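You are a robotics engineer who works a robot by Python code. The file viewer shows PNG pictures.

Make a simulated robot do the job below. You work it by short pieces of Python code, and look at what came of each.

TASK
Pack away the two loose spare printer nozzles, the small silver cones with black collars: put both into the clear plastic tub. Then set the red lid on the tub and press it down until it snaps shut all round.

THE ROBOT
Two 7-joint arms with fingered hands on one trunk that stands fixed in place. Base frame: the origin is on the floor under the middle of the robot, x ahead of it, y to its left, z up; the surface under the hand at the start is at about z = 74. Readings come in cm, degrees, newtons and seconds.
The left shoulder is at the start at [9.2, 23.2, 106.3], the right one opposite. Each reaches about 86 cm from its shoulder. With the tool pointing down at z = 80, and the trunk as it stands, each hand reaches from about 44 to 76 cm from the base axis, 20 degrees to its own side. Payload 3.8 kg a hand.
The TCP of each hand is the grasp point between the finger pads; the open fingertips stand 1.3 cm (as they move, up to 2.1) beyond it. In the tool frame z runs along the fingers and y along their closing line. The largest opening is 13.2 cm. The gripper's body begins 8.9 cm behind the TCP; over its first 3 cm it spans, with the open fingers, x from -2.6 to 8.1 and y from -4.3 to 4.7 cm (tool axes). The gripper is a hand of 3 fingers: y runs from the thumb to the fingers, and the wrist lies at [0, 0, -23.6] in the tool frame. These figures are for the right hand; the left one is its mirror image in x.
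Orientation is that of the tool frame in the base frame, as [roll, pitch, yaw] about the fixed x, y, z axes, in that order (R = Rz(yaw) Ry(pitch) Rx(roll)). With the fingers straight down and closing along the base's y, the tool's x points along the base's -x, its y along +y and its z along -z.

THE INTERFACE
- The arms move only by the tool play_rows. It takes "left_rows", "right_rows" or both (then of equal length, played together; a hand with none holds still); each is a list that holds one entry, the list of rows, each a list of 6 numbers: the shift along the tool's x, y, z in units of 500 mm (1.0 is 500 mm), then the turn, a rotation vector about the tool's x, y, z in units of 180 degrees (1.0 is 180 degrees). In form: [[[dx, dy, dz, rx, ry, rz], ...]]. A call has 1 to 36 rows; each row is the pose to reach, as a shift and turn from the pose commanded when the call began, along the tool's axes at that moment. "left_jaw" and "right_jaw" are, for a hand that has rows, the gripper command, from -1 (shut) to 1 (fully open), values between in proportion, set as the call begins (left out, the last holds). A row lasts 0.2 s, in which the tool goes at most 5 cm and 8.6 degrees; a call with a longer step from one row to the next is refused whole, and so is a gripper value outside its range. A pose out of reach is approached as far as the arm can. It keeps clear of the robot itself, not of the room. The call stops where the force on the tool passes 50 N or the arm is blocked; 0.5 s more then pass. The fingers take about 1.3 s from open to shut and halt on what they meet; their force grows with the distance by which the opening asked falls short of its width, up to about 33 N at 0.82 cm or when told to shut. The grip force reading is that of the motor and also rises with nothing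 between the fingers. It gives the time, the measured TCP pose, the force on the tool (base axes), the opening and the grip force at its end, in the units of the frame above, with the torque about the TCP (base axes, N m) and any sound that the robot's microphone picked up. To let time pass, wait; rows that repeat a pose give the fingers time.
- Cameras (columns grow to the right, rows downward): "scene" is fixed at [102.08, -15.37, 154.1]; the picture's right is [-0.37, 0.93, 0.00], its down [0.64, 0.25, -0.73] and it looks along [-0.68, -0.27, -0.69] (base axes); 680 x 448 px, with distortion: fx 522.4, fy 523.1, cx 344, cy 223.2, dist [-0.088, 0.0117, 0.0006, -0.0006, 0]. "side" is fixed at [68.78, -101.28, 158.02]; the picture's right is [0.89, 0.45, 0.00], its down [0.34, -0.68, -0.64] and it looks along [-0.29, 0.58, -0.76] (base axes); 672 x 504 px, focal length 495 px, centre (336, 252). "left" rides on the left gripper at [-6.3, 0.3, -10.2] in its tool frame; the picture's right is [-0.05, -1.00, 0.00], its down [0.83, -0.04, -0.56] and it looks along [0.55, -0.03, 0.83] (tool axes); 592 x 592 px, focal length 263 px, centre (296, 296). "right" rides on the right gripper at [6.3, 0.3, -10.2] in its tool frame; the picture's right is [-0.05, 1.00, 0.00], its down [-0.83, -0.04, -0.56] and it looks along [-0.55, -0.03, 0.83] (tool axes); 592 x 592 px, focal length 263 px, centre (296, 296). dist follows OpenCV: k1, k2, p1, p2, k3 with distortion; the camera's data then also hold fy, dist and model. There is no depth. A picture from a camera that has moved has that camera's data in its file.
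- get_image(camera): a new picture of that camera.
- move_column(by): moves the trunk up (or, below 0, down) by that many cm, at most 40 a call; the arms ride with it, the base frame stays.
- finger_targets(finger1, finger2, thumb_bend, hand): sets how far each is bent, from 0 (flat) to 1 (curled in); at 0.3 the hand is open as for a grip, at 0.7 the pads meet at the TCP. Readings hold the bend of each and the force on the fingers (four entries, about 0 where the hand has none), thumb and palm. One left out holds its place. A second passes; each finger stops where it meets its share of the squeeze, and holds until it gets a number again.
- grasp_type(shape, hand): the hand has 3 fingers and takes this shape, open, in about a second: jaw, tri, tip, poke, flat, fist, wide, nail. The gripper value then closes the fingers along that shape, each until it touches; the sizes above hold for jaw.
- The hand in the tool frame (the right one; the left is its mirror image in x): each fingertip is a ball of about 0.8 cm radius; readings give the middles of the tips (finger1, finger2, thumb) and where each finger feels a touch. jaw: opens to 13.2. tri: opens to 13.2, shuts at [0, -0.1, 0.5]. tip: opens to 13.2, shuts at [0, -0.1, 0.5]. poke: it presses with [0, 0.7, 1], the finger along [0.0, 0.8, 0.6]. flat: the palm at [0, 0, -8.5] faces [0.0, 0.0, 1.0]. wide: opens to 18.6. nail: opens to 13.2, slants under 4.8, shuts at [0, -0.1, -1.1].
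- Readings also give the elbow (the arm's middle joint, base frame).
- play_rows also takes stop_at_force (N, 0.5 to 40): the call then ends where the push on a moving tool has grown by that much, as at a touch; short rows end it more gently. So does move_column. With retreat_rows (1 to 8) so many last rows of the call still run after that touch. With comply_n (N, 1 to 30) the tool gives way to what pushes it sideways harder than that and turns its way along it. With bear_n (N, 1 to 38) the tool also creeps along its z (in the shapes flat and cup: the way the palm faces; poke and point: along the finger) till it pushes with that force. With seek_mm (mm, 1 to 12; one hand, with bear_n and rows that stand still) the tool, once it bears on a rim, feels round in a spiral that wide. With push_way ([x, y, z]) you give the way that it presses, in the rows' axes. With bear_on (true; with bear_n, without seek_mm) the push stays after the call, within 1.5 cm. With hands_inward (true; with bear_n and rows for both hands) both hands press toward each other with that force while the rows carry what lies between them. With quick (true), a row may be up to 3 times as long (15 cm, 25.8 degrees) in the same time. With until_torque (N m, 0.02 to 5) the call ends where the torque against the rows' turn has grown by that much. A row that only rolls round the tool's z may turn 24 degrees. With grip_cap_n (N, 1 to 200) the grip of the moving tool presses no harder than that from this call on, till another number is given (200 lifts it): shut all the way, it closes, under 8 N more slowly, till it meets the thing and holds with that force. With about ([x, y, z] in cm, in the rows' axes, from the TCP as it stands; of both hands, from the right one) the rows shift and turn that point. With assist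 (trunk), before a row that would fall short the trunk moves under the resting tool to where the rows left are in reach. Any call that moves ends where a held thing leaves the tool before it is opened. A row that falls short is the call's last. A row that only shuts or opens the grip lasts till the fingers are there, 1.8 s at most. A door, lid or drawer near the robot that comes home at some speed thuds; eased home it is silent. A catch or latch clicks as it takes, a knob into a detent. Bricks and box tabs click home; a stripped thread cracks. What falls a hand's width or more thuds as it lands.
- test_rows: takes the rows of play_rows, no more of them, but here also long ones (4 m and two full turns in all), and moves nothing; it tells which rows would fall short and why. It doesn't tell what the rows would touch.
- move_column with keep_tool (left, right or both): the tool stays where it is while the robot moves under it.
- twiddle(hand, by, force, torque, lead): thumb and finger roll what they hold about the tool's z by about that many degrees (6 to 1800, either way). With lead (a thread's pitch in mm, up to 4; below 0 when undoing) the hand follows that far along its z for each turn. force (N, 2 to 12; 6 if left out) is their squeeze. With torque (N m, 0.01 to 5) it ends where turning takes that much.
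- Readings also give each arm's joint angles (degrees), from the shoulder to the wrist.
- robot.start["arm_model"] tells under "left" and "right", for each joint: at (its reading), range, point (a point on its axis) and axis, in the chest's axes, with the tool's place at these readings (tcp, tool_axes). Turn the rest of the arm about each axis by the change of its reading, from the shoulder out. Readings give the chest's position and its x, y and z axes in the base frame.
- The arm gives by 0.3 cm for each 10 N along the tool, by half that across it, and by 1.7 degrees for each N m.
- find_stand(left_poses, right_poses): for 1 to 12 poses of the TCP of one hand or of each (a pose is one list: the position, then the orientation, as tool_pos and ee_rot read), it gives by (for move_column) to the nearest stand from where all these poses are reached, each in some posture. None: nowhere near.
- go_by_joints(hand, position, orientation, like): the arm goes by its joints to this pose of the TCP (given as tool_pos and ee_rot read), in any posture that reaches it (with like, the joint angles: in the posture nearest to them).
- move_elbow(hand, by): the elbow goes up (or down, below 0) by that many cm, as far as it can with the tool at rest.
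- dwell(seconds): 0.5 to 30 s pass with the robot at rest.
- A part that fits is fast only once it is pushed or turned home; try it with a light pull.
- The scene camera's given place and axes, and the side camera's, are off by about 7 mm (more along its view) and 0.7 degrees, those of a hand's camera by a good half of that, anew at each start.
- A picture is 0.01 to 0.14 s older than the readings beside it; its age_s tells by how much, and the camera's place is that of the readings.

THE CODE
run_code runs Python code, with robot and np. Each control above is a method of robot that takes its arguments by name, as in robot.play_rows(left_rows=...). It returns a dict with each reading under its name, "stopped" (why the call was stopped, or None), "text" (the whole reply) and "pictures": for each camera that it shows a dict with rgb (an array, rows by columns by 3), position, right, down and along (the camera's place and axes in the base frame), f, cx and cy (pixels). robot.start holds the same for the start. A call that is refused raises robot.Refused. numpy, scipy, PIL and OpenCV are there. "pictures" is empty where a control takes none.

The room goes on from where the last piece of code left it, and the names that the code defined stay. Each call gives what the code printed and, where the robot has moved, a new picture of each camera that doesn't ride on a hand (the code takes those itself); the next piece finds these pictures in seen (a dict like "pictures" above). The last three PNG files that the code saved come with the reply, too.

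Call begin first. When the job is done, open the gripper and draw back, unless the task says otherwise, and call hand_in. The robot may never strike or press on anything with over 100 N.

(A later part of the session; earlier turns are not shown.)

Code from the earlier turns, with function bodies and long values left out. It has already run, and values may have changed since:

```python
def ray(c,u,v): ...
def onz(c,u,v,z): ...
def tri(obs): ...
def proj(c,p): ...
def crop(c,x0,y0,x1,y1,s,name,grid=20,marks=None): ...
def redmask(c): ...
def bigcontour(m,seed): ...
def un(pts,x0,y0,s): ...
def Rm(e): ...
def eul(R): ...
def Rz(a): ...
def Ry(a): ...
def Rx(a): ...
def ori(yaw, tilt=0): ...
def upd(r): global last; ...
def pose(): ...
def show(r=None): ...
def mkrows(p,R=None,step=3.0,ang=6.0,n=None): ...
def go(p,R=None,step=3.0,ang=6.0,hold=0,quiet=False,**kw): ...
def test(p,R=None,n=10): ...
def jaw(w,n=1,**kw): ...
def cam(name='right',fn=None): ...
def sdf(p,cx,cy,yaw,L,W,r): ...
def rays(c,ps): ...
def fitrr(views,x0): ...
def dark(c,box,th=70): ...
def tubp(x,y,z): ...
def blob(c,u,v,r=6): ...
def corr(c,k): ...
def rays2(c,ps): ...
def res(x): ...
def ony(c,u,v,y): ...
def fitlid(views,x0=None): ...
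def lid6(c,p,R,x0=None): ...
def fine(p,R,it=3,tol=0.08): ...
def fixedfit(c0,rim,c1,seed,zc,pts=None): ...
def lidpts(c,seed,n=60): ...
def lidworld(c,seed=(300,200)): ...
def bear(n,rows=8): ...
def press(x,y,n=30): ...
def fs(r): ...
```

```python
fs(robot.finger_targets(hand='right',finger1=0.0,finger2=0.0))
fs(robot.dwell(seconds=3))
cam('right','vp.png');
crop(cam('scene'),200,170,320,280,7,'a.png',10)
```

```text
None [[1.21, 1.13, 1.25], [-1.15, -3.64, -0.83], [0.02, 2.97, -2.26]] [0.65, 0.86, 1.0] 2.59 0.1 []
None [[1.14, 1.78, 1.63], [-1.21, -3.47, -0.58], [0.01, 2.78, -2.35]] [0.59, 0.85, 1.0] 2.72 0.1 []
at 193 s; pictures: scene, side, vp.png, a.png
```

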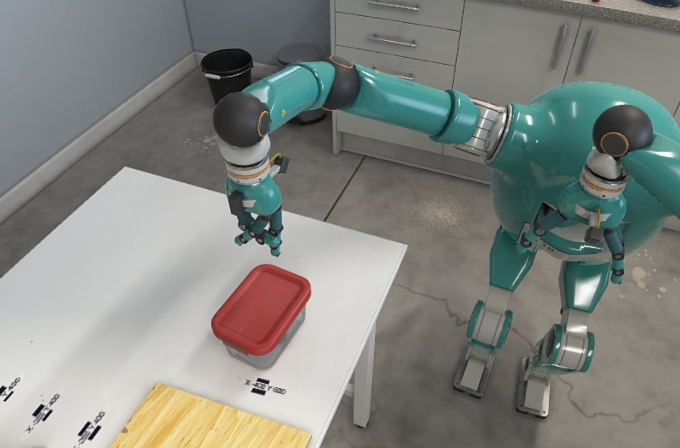

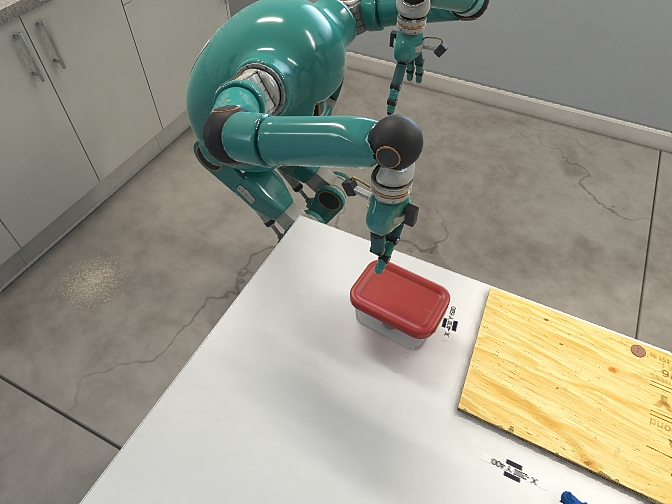

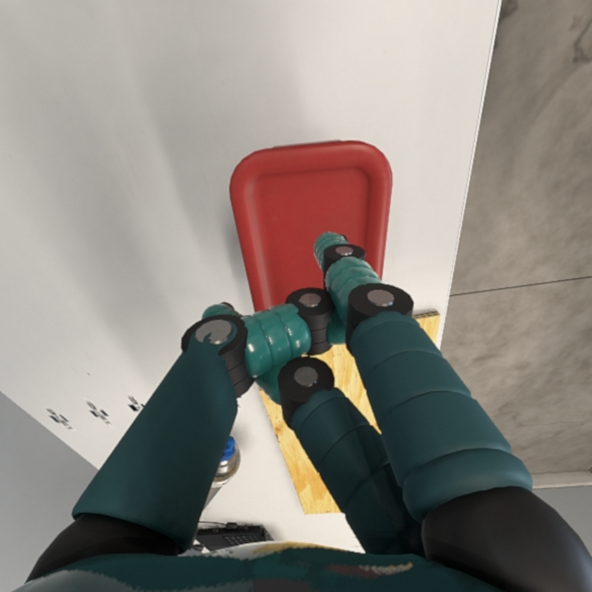

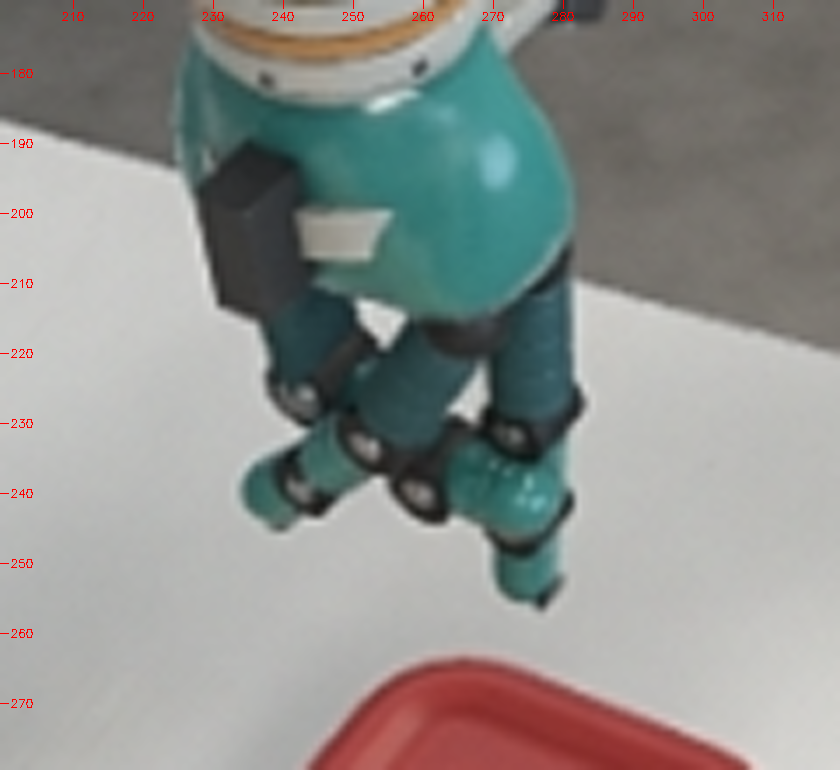

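```python
fs(robot.grasp_type(shape='wide',hand='right'))
fs(robot.dwell(seconds=3))
fs(robot.dwell(seconds=3))
cam('right','vp.png');
crop(cam('scene'),200,170,320,280,7,'a.png',10)
```

```text
None [[1.22, 2.83, 1.53], [-1.24, -0.36, 1.04], [-0.02, 3.48, -1.83]] [0.53, 0.71, 1.0] 0.0 0.0 []
None [[1.2, 3.29, 1.63], [-1.23, 3.4, 1.61], [-0.04, 3.89, -1.87]] [0.5, 0.5, 0.33] 5.79 0.0 []
None [[1.24, 3.37, 1.53], [-1.2, 3.51, 1.54], [0.01, 3.85, -1.96]] [0.5, 0.49, 0.33] 5.79 0.0 []
at 201 s; pictures: scene, side, vp.png, a.png
```

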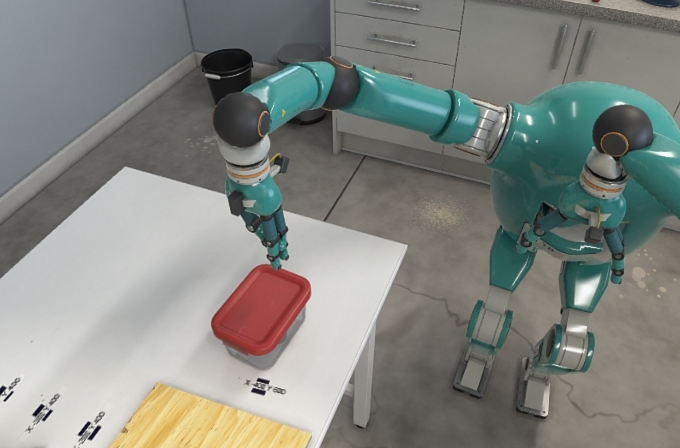

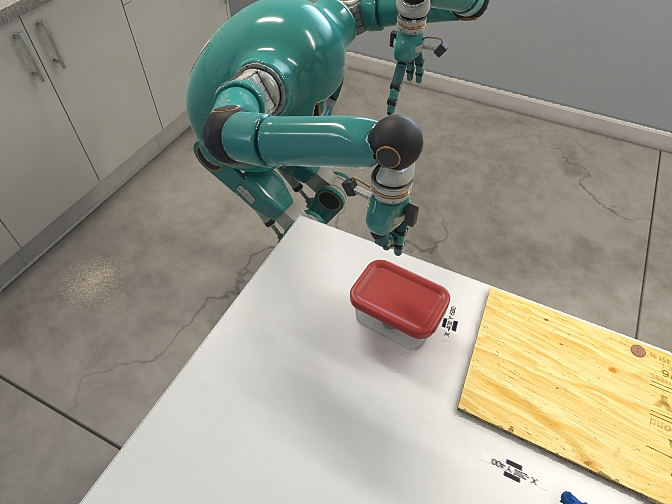

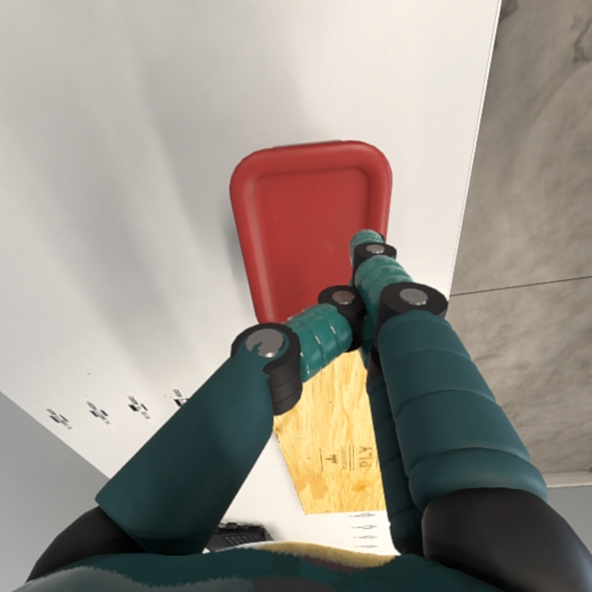

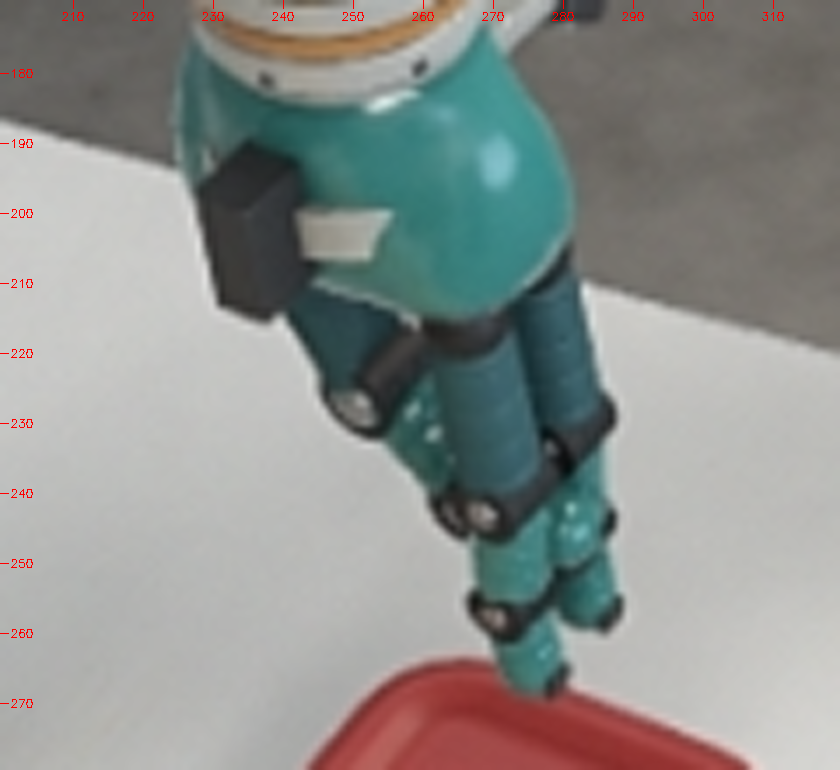

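```python
fs(robot.grasp_type(shape='flat',hand='right'))
fs(robot.dwell(seconds=3))
cam('right','vp.png');
```

```text
None [[1.15, 2.11, 1.56], [-1.23, 2.07, 1.59], [-0.1, 3.45, -0.78]] [0.56, 0.57, 0.3] 0.0 0.0 []
None [[1.22, 1.91, 1.61], [-1.18, 1.9, 1.63], [0.05, 3.4, -0.63]] [0.58, 0.57, 0.19] 0.0 0.1 []
at 207 s; pictures: scene, side, vp.png
```

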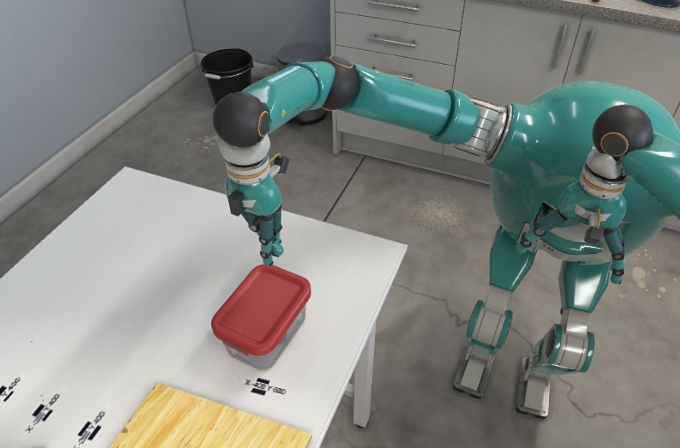

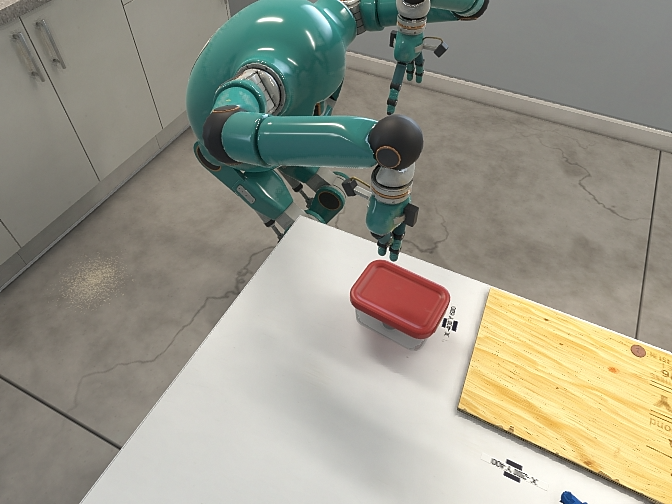

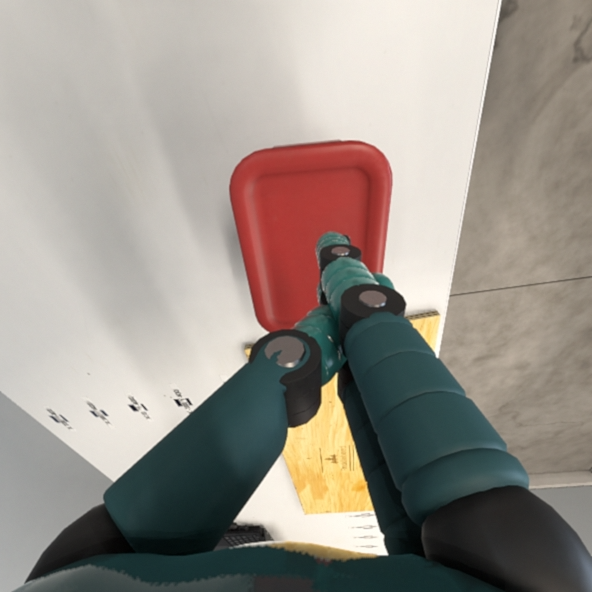

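```python
fs(robot.grasp_type(shape='poke',hand='right'))
fs(robot.dwell(seconds=3))
cam('right','vp.png');
crop(cam('scene'),200,170,320,280,7,'a.png',10)
```

```text
None [[1.08, 0.2, -2.88], [-1.24, 0.19, -2.89], [0.02, 3.54, -1.96]] [0.83, 0.83, 1.0] 0.0 0.0 []
None [[1.15, 0.14, -2.94], [-1.21, 0.23, -3.01], [0.04, 3.59, -2.03]] [0.84, 0.84, 1.0] 0.0 0.0 []
at 211 s; pictures: scene, side, vp.png, a.png
```

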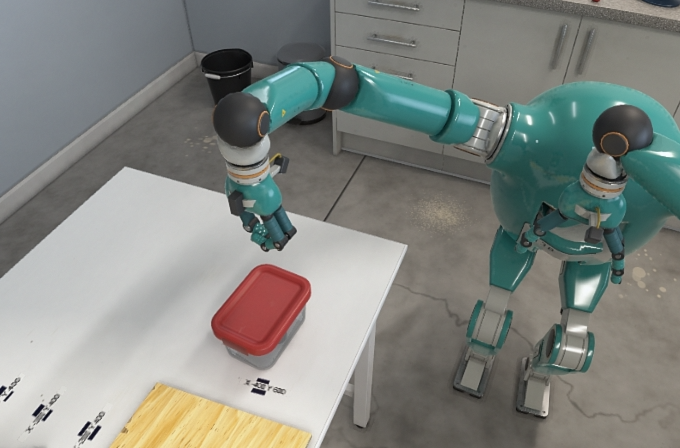

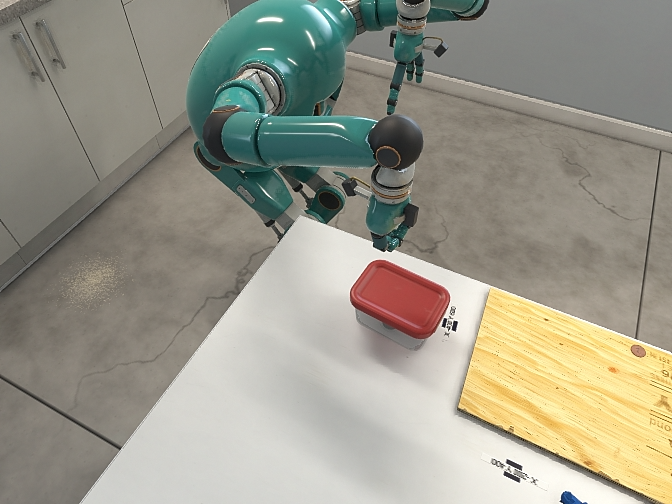

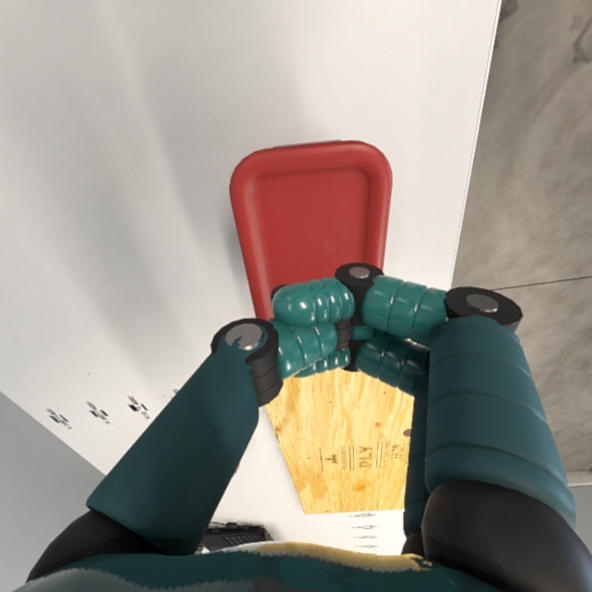

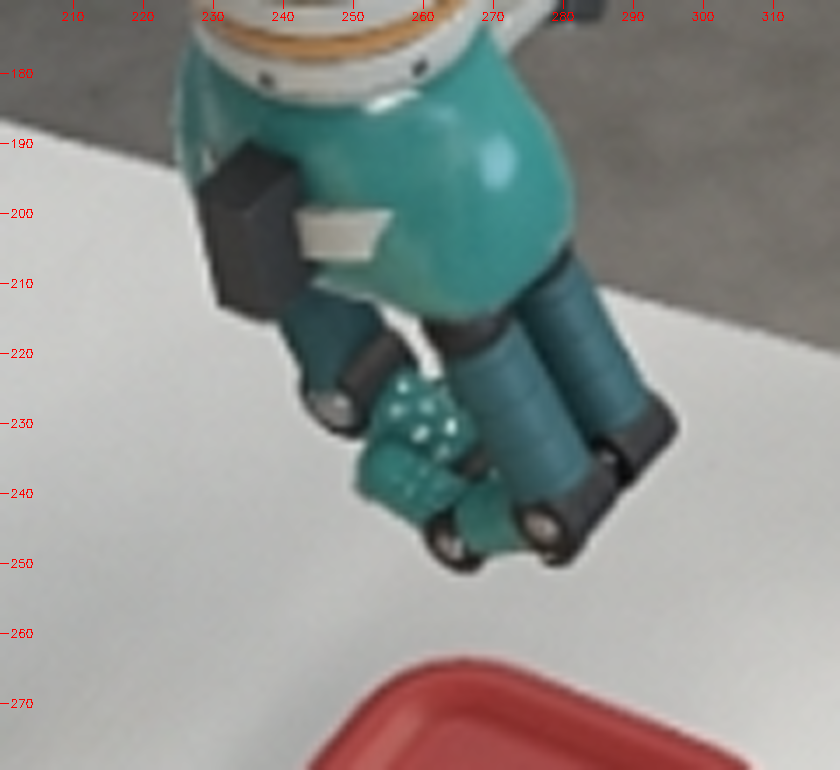

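```python
cT={'position':np.array([6.3,0.3,-10.2]),'right':np.array([-0.053,0.9986,0]),'down':np.array([-0.8294,-0.0446,-0.5568]),'along':np.array([-0.556,-0.0294,0.8306]),'f':262.7,'cx':296,'cy':296}
def onx(u,v,x):
    o,d=ray(cT,u+2,v-5);return (o+d*(x-o[0])/d[0])[1:]
print('open jaw f1',onx(531,314,2.35),onx(494,257,2.15),'thumb',onx(84,353,1.15),onx(107,298,0.95))
print('poke f1',onx(482,303,2.35),onx(359,271,2.15),'thumb',onx(240,338,1.15))
print('flat2 f1',onx(373,299,2.35),onx(340,251,2.15),'thumb',onx(286,351,1.15))
print('wide2 f1',onx(412,297,2.35),onx(375,248,2.15),'thumb',onx(265,342,1.15),onx(342,297,.95))
print('flat1 f1',onx(361,300,2.35),onx(305,257,2.15),'thumb',onx(265,342,1.15))
print('fist1 f1',onx(296,320,2.35),onx(153,343,2.15),'thumb',onx(190,325,1.15),onx(257,285,.95))
print('t183 f1',onx(275,328,2.35),onx(118,375,2.15),'thumb',onx(55,368,1.15),onx(50,315,.95))
print('t179 f1',onx(266,335,2.35),onx(101,387,2.15),'thumb',onx(110,350,1.15),onx(124,293,.95))
print('t170 f1',onx(286,324,2.35),onx(158,322,2.15),'thumb',onx(152,289,.95))
c=cam('right');crop(c,180,230,540,450,3,'a.png',20)
crop(cam('side'),350,190,430,270,10,'b.png',10)
```

```text
open jaw f1 [ 5.62 -5.28] [ 7.   -1.82] thumb [-6.06 -4.73] [-7.48 -1.4 ]
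poke f1 [ 4.81 -4.76] [ 2.25 -2.38] thumb [-1.57 -4.35]
flat2 f1 [ 2.19 -4.37] [ 1.87 -0.66] thumb [-0.19 -4.96]
wide2 f1 [ 3.22 -4.36] [ 3.25 -0.54] thumb [-0.81 -4.56] [ 1.79 -2.08]
flat1 f1 [ 1.87 -4.39] [ 0.5  -1.06] thumb [-0.81 -4.56]
fist1 f1 [ 0.14 -5.14] [-3.3  -5.54] thumb [-3.32 -3.63] [-1.5  -0.91]
t183 f1 [-0.36 -5.41] [-3.61 -6.49] thumb [-6.5  -5.27] [-9.01 -2.42]
t179 f1 [-0.55 -5.64] [-3.79 -6.79] thumb [-5.34 -4.64] [-6.97 -1.07]
t170 f1 [-0.1  -5.27] [-3.54 -4.72] thumb [-5.9  -0.84]
at 211 s; pictures: a.png, b.png
```

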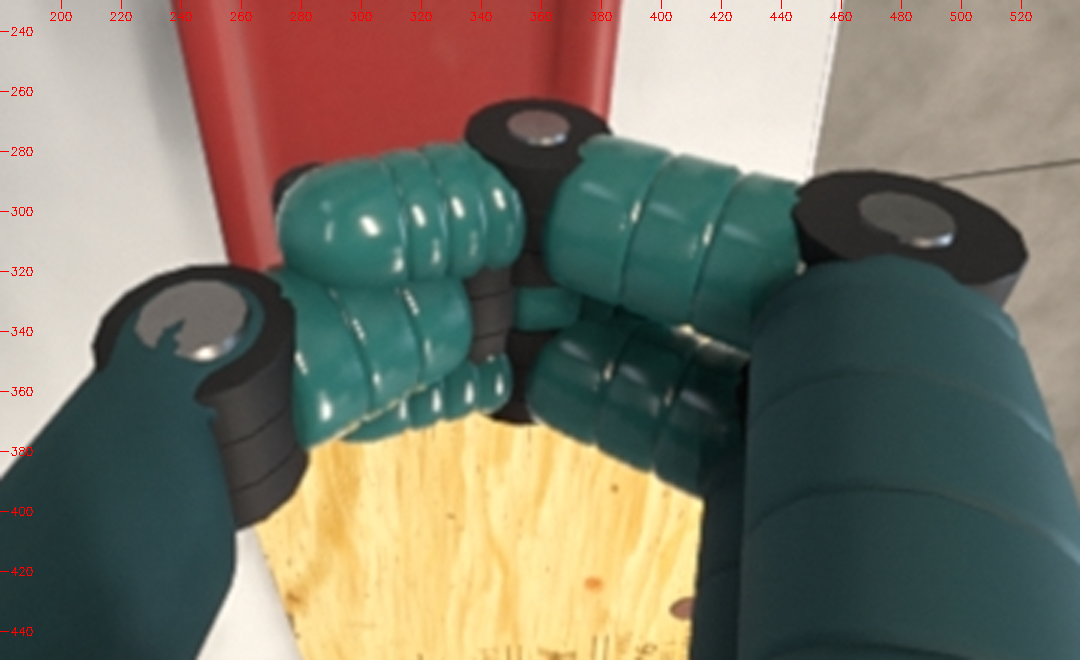

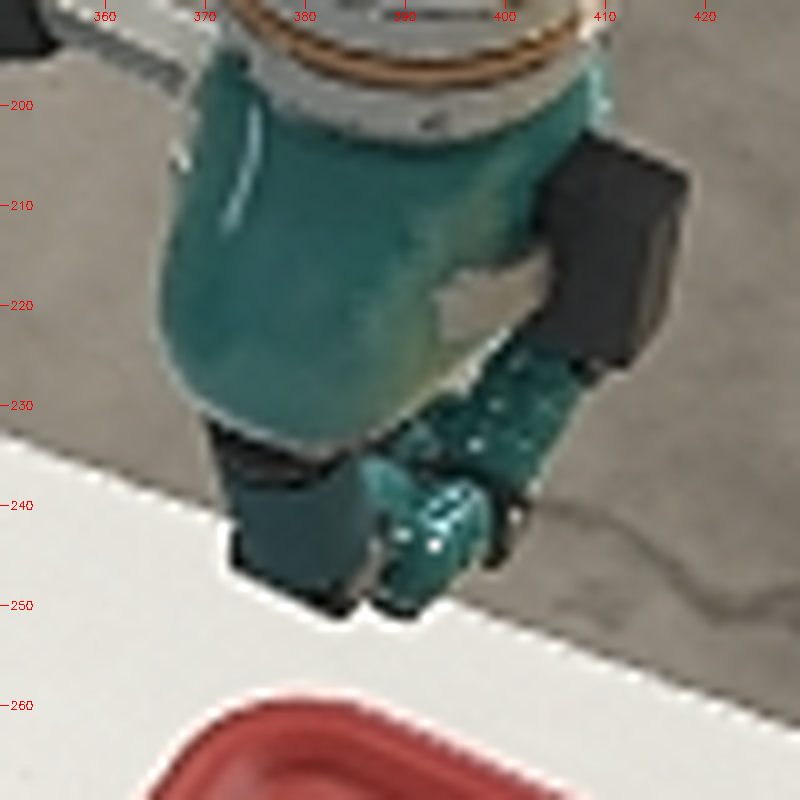

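```python
fs(robot.finger_targets(hand='right',thumb_bend=0.0))
fs(robot.dwell(seconds=3))
c=cam('right');crop(c,0,200,592,592,2,'a.png',40)
```

```text
None [[1.3, 0.29, -3.05], [-1.2, 0.26, -2.95], [-0.01, 3.6, -1.91]] [0.84, 0.84, 1.0] 2.16 0.0 []
None [[1.21, 0.22, -2.94], [-1.12, 0.3, -2.87], [-0.08, 3.2, -1.04]] [0.83, 0.83, 0.33] 2.2 0.1 []
at 215 s; pictures: scene, side, a.png
```

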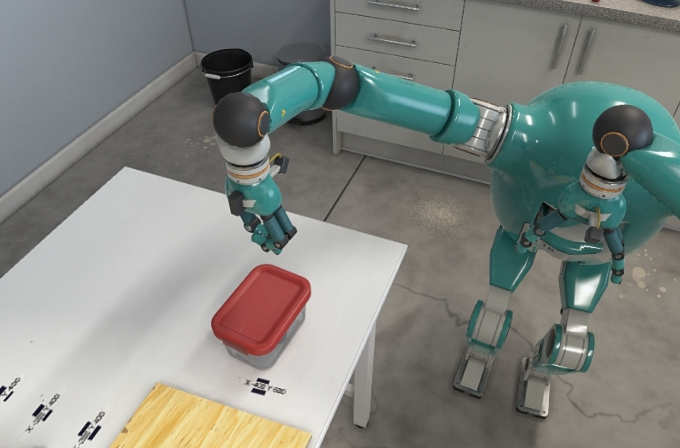

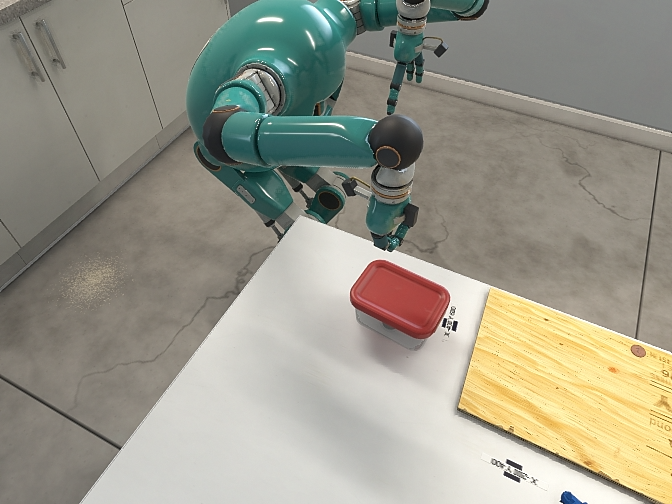

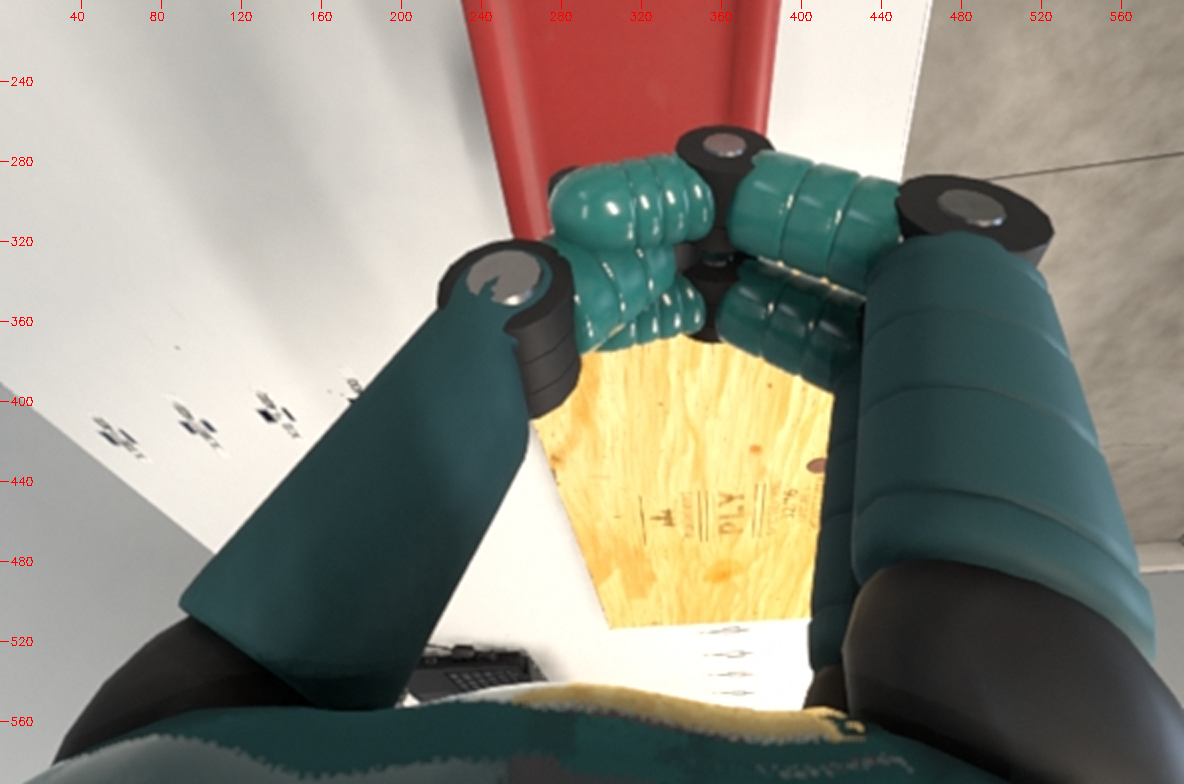

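```python
for i in range(3): fs(robot.dwell(seconds=5))
c=cam('right');crop(c,0,200,592,592,2,'a.png',40)
```

```text
None [[1.21, 0.22, -2.94], [-1.12, 0.3, -2.87], [-0.08, 3.2, -1.04]] [0.83, 0.83, 0.33] 2.2 0.0 []
None [[1.21, 0.22, -2.94], [-1.12, 0.3, -2.87], [-0.08, 3.2, -1.04]] [0.83, 0.83, 0.33] 2.2 0.1 []
None [[1.21, 0.22, -2.94], [-1.12, 0.3, -2.87], [-0.08, 3.2, -1.04]] [0.83, 0.83, 0.33] 2.2 0.0 []
at 230 s; pictures: scene, side, a.png
```

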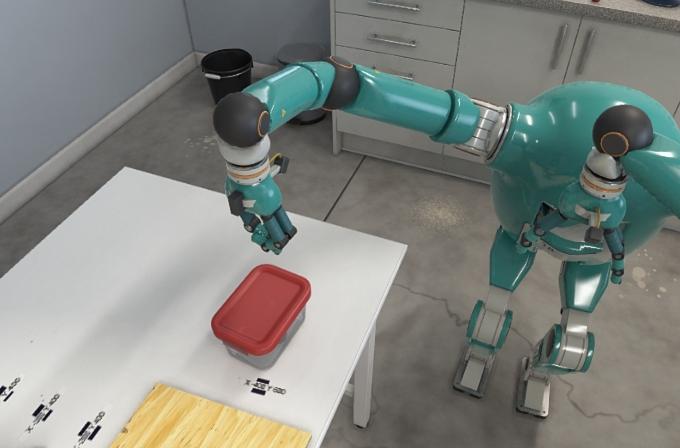

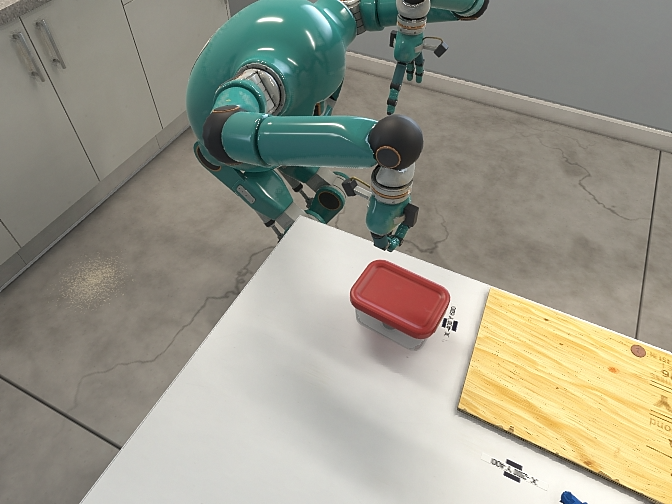

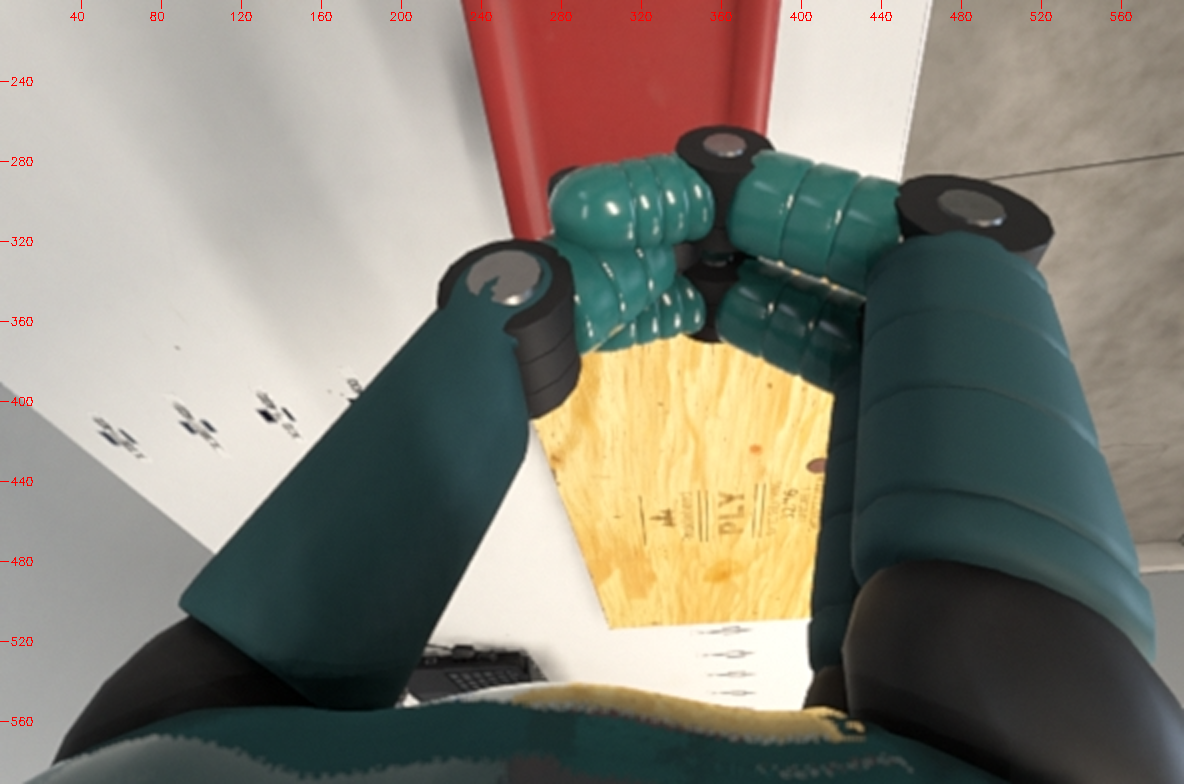

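```python
fs(robot.finger_targets(hand='right',finger1=0.95,finger2=0.95,thumb_bend=0.0))
for i in range(3): fs(robot.dwell(seconds=1.5))
c=cam('right');crop(c,0,200,592,592,2,'a.png',40)
```

```text
None [[1.14, -1.71, -2.3], [-1.19, -1.68, -2.32], [0.0, 0.55, 0.67]] [0.88, 0.88, 0.32] 2.43 0.1 []
None [[1.19, -2.01, -2.25], [-1.14, -1.95, -2.13], [-0.04, 0.48, 0.44]] [0.89, 0.89, 0.33] 2.43 0.0 []
None [[1.19, -2.01, -2.25], [-1.14, -1.95, -2.13], [-0.04, 0.48, 0.44]] [0.89, 0.89, 0.33] 2.43 0.2 []
None [[1.19, -2.01, -2.25], [-1.14, -1.95, -2.13], [-0.04, 0.48, 0.44]] [0.89, 0.89, 0.33] 2.43 0.1 []
at 236 s; pictures: scene, side, a.png
```

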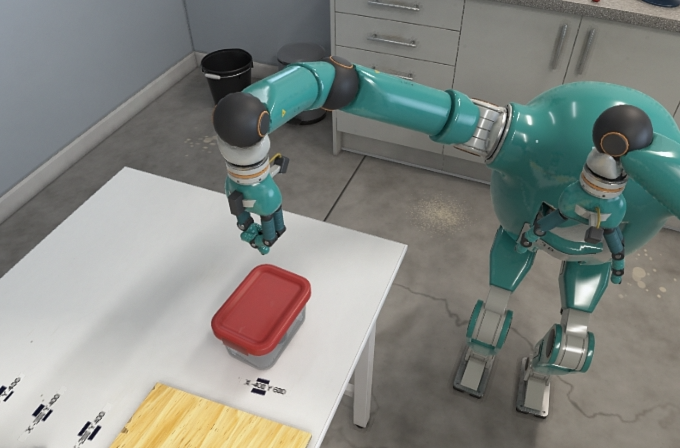

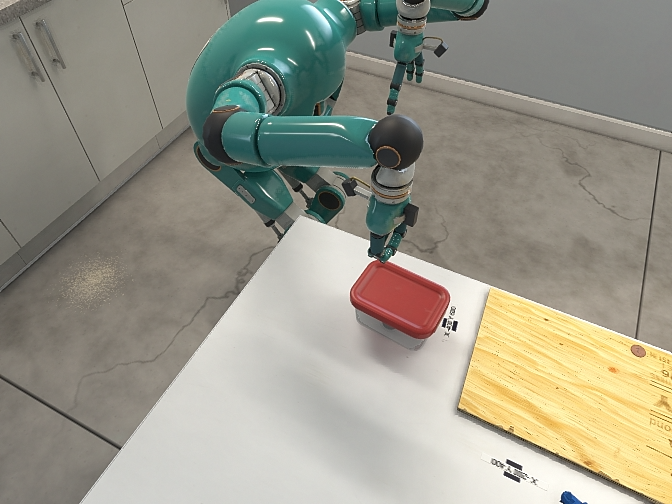

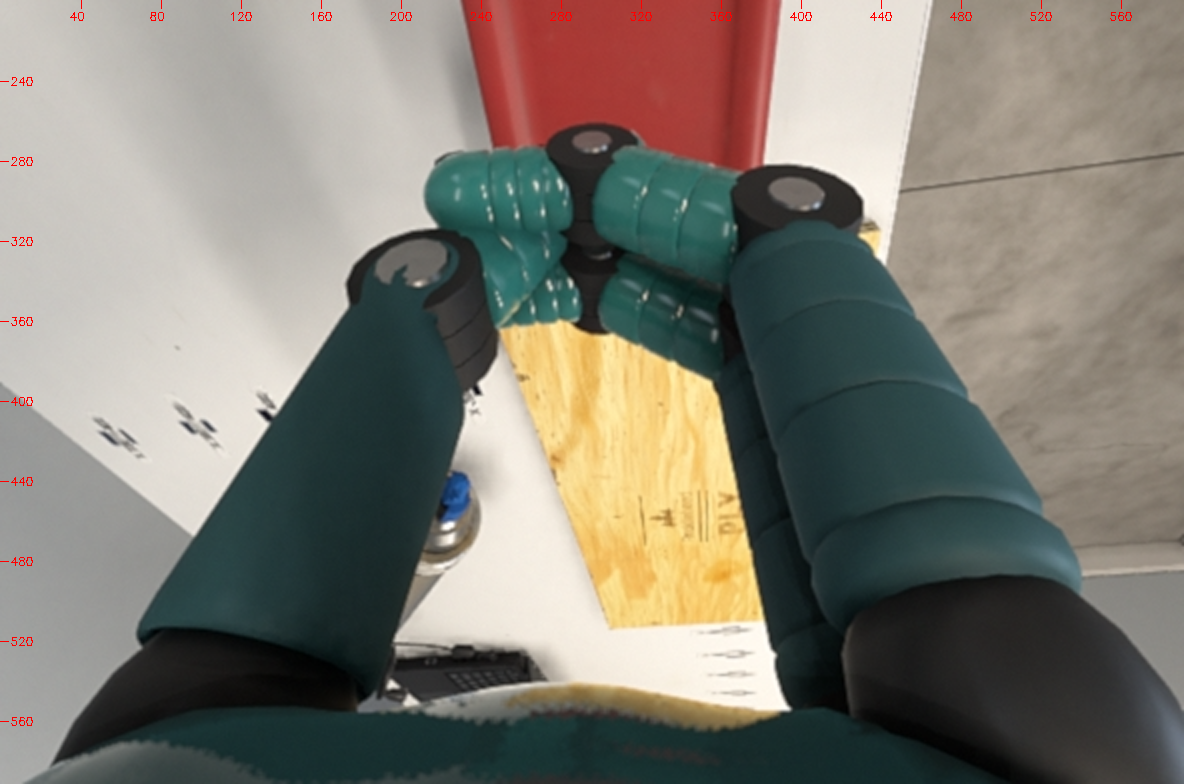

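```python
fs(robot.grasp_type(shape='fist',hand='right'))
fs(robot.dwell(seconds=2))
c=cam('right');crop(c,0,200,592,592,2,'a.png',40)
fs(robot.finger_targets(hand='right',thumb_bend=0.0,finger1=1.0,finger2=1.0))
for i in range(3): fs(robot.dwell(seconds=2))
c=cam('right');crop(c,0,200,592,592,2,'b.png',40)
```

```text
None [[1.21, -3.58, -7.49], [-1.18, -3.6, -7.49], [0.0, 1.04, -0.46]] [1.0, 1.0, 0.9] 0.0 0.0 []
None [[1.2, -3.48, -7.55], [-1.18, -3.6, -7.49], [0.04, 0.79, -0.6]] [1.0, 1.0, 0.9] 0.0 0.0 []
None [[1.2, -3.87, -6.42], [-1.23, -3.76, -6.3], [0.03, -2.7, 1.31]] [1.0, 1.0, 0.24] 6.39 0.0 []
None [[1.22, -4.19, -6.55], [-1.18, -4.24, -6.6], [-0.06, -4.55, 1.31]] [1.0, 1.0, 0.3] 6.48 0.2 []
None [[1.22, -4.19, -6.55], [-1.18, -4.24, -6.6], [-0.01, -5.04, 1.24]] [1.0, 1.0, 0.27] 6.49 0.1 []
None [[1.22, -4.19, -6.55], [-1.18, -4.24, -6.6], [0.01, -5.14, 1.33]] [1.0, 1.0, 0.25] 6.53 0.1 []
at 246 s; pictures: scene, side, a.png, b.png
```

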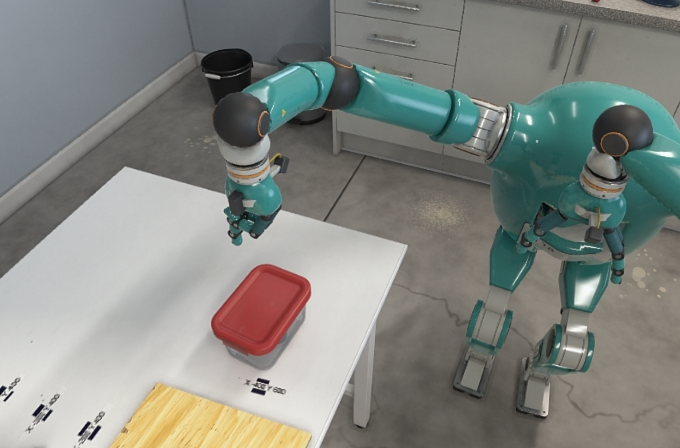

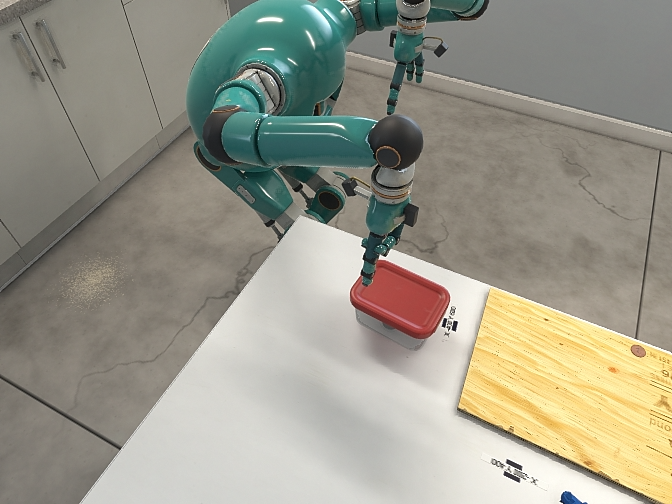

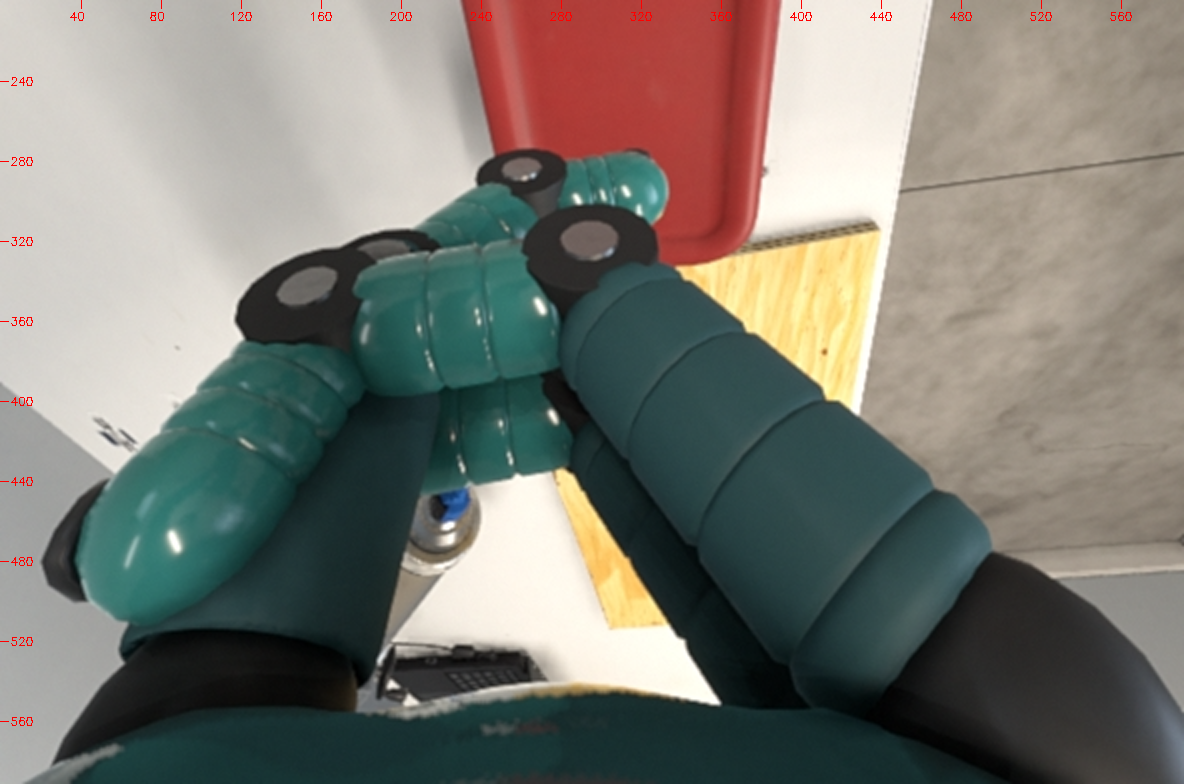

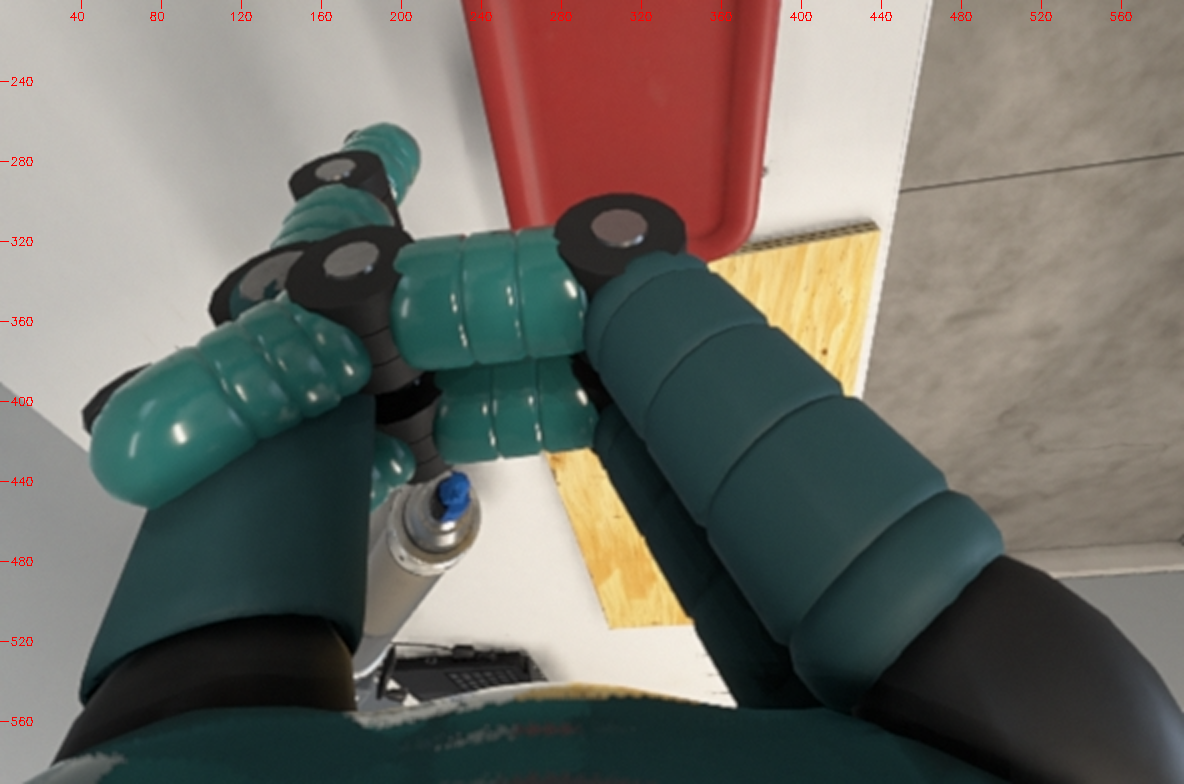

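```python
fs(robot.grasp_type(shape='fist',hand='right'))
fs(robot.finger_targets(hand='right',thumb_bend=0.0))
for i in range(3): fs(robot.dwell(seconds=2))
c=cam('right');crop(c,0,200,592,592,2,'b.png',40)
```

```text
None [[1.22, -3.49, -7.87], [-1.25, -3.55, -7.92], [-0.03, -0.41, -0.09]] [1.0, 1.0, 0.37] 0.0 0.1 []
None [[1.27, -3.6, -8.82], [-1.16, -3.73, -8.91], [0.05, -8.81, -0.43]] [1.0, 1.0, 0.09] 8.43 0.0 []
None [[1.21, -3.71, -8.96], [-1.16, -3.73, -8.91], [0.0, -9.56, -0.87]] [1.0, 1.0, 0.0] 8.44 0.0 []
None [[1.21, -3.71, -8.96], [-1.16, -3.73, -8.91], [0.0, -9.56, -0.87]] [1.0, 1.0, 0.0] 8.44 0.0 []
None [[1.21, -3.71, -8.96], [-1.16, -3.73, -8.91], [0.0, -9.56, -0.87]] [1.0, 1.0, 0.0] 8.44 0.1 []
at 254 s; pictures: scene, side, b.png
```

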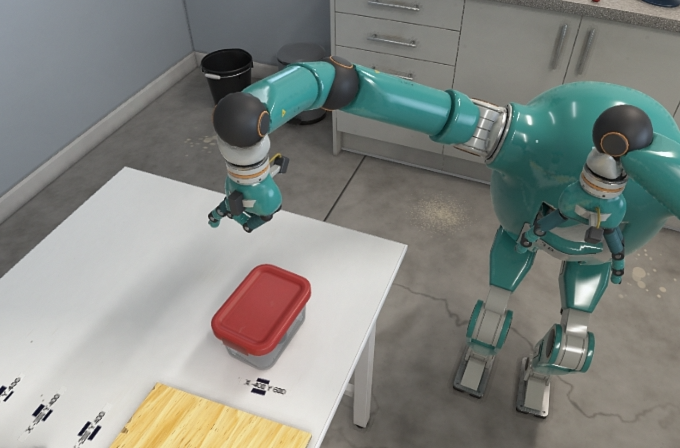

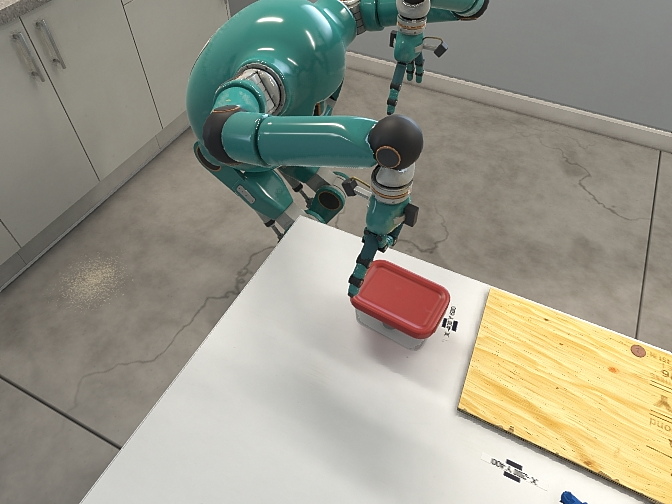

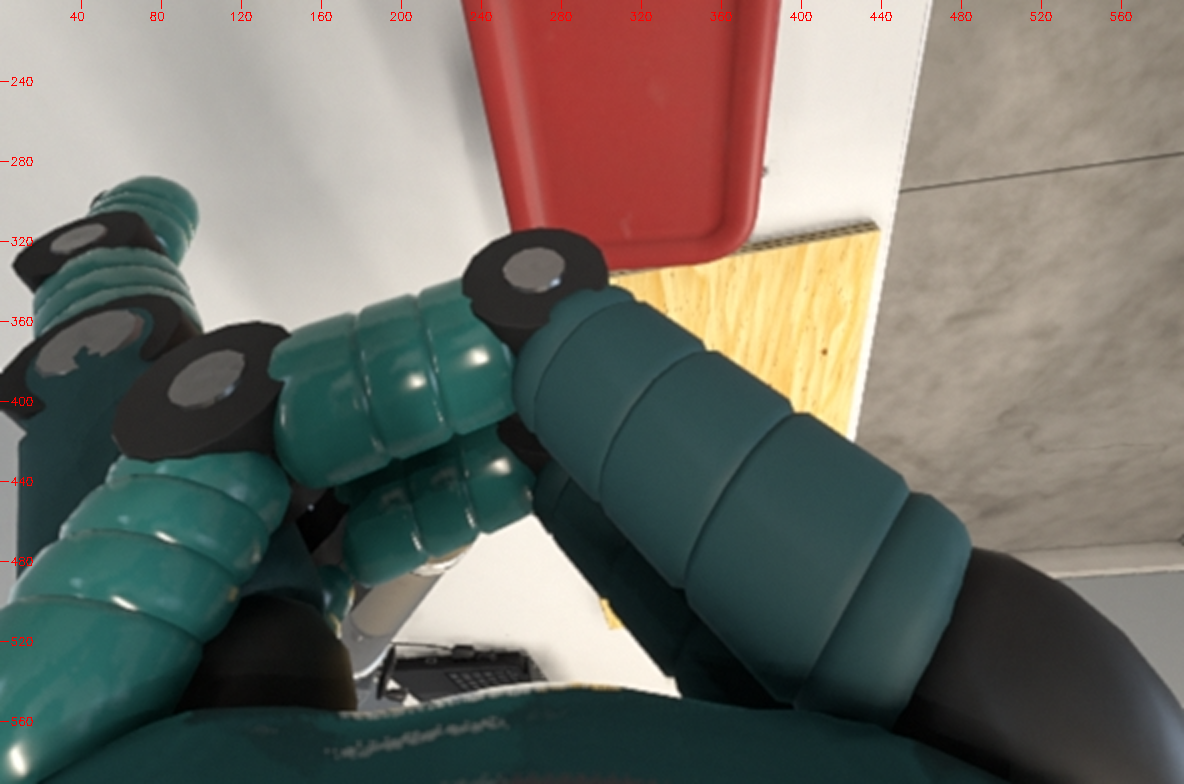

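```python
fs(robot.grasp_type(shape='wide',hand='right'))
for i in range(2): fs(robot.dwell(seconds=2))
c=cam('right');crop(c,0,200,592,592,2,'b.png',40)
```

```text
None [[1.2, -4.55, -8.04], [-1.17, -4.39, -7.98], [0.05, -8.58, -0.34]] [1.0, 1.0, 0.14] 7.15 0.2 []
None [[1.2, -4.55, -8.04], [-1.23, -4.51, -7.86], [0.05, -8.58, -0.34]] [1.0, 1.0, 0.15] 7.16 0.1 []
None [[1.18, -4.54, -7.9], [-1.19, -4.54, -7.91], [0.05, -8.58, -0.34]] [1.0, 1.0, 0.15] 7.15 0.0 []
at 260 s; pictures: scene, side, b.png
```

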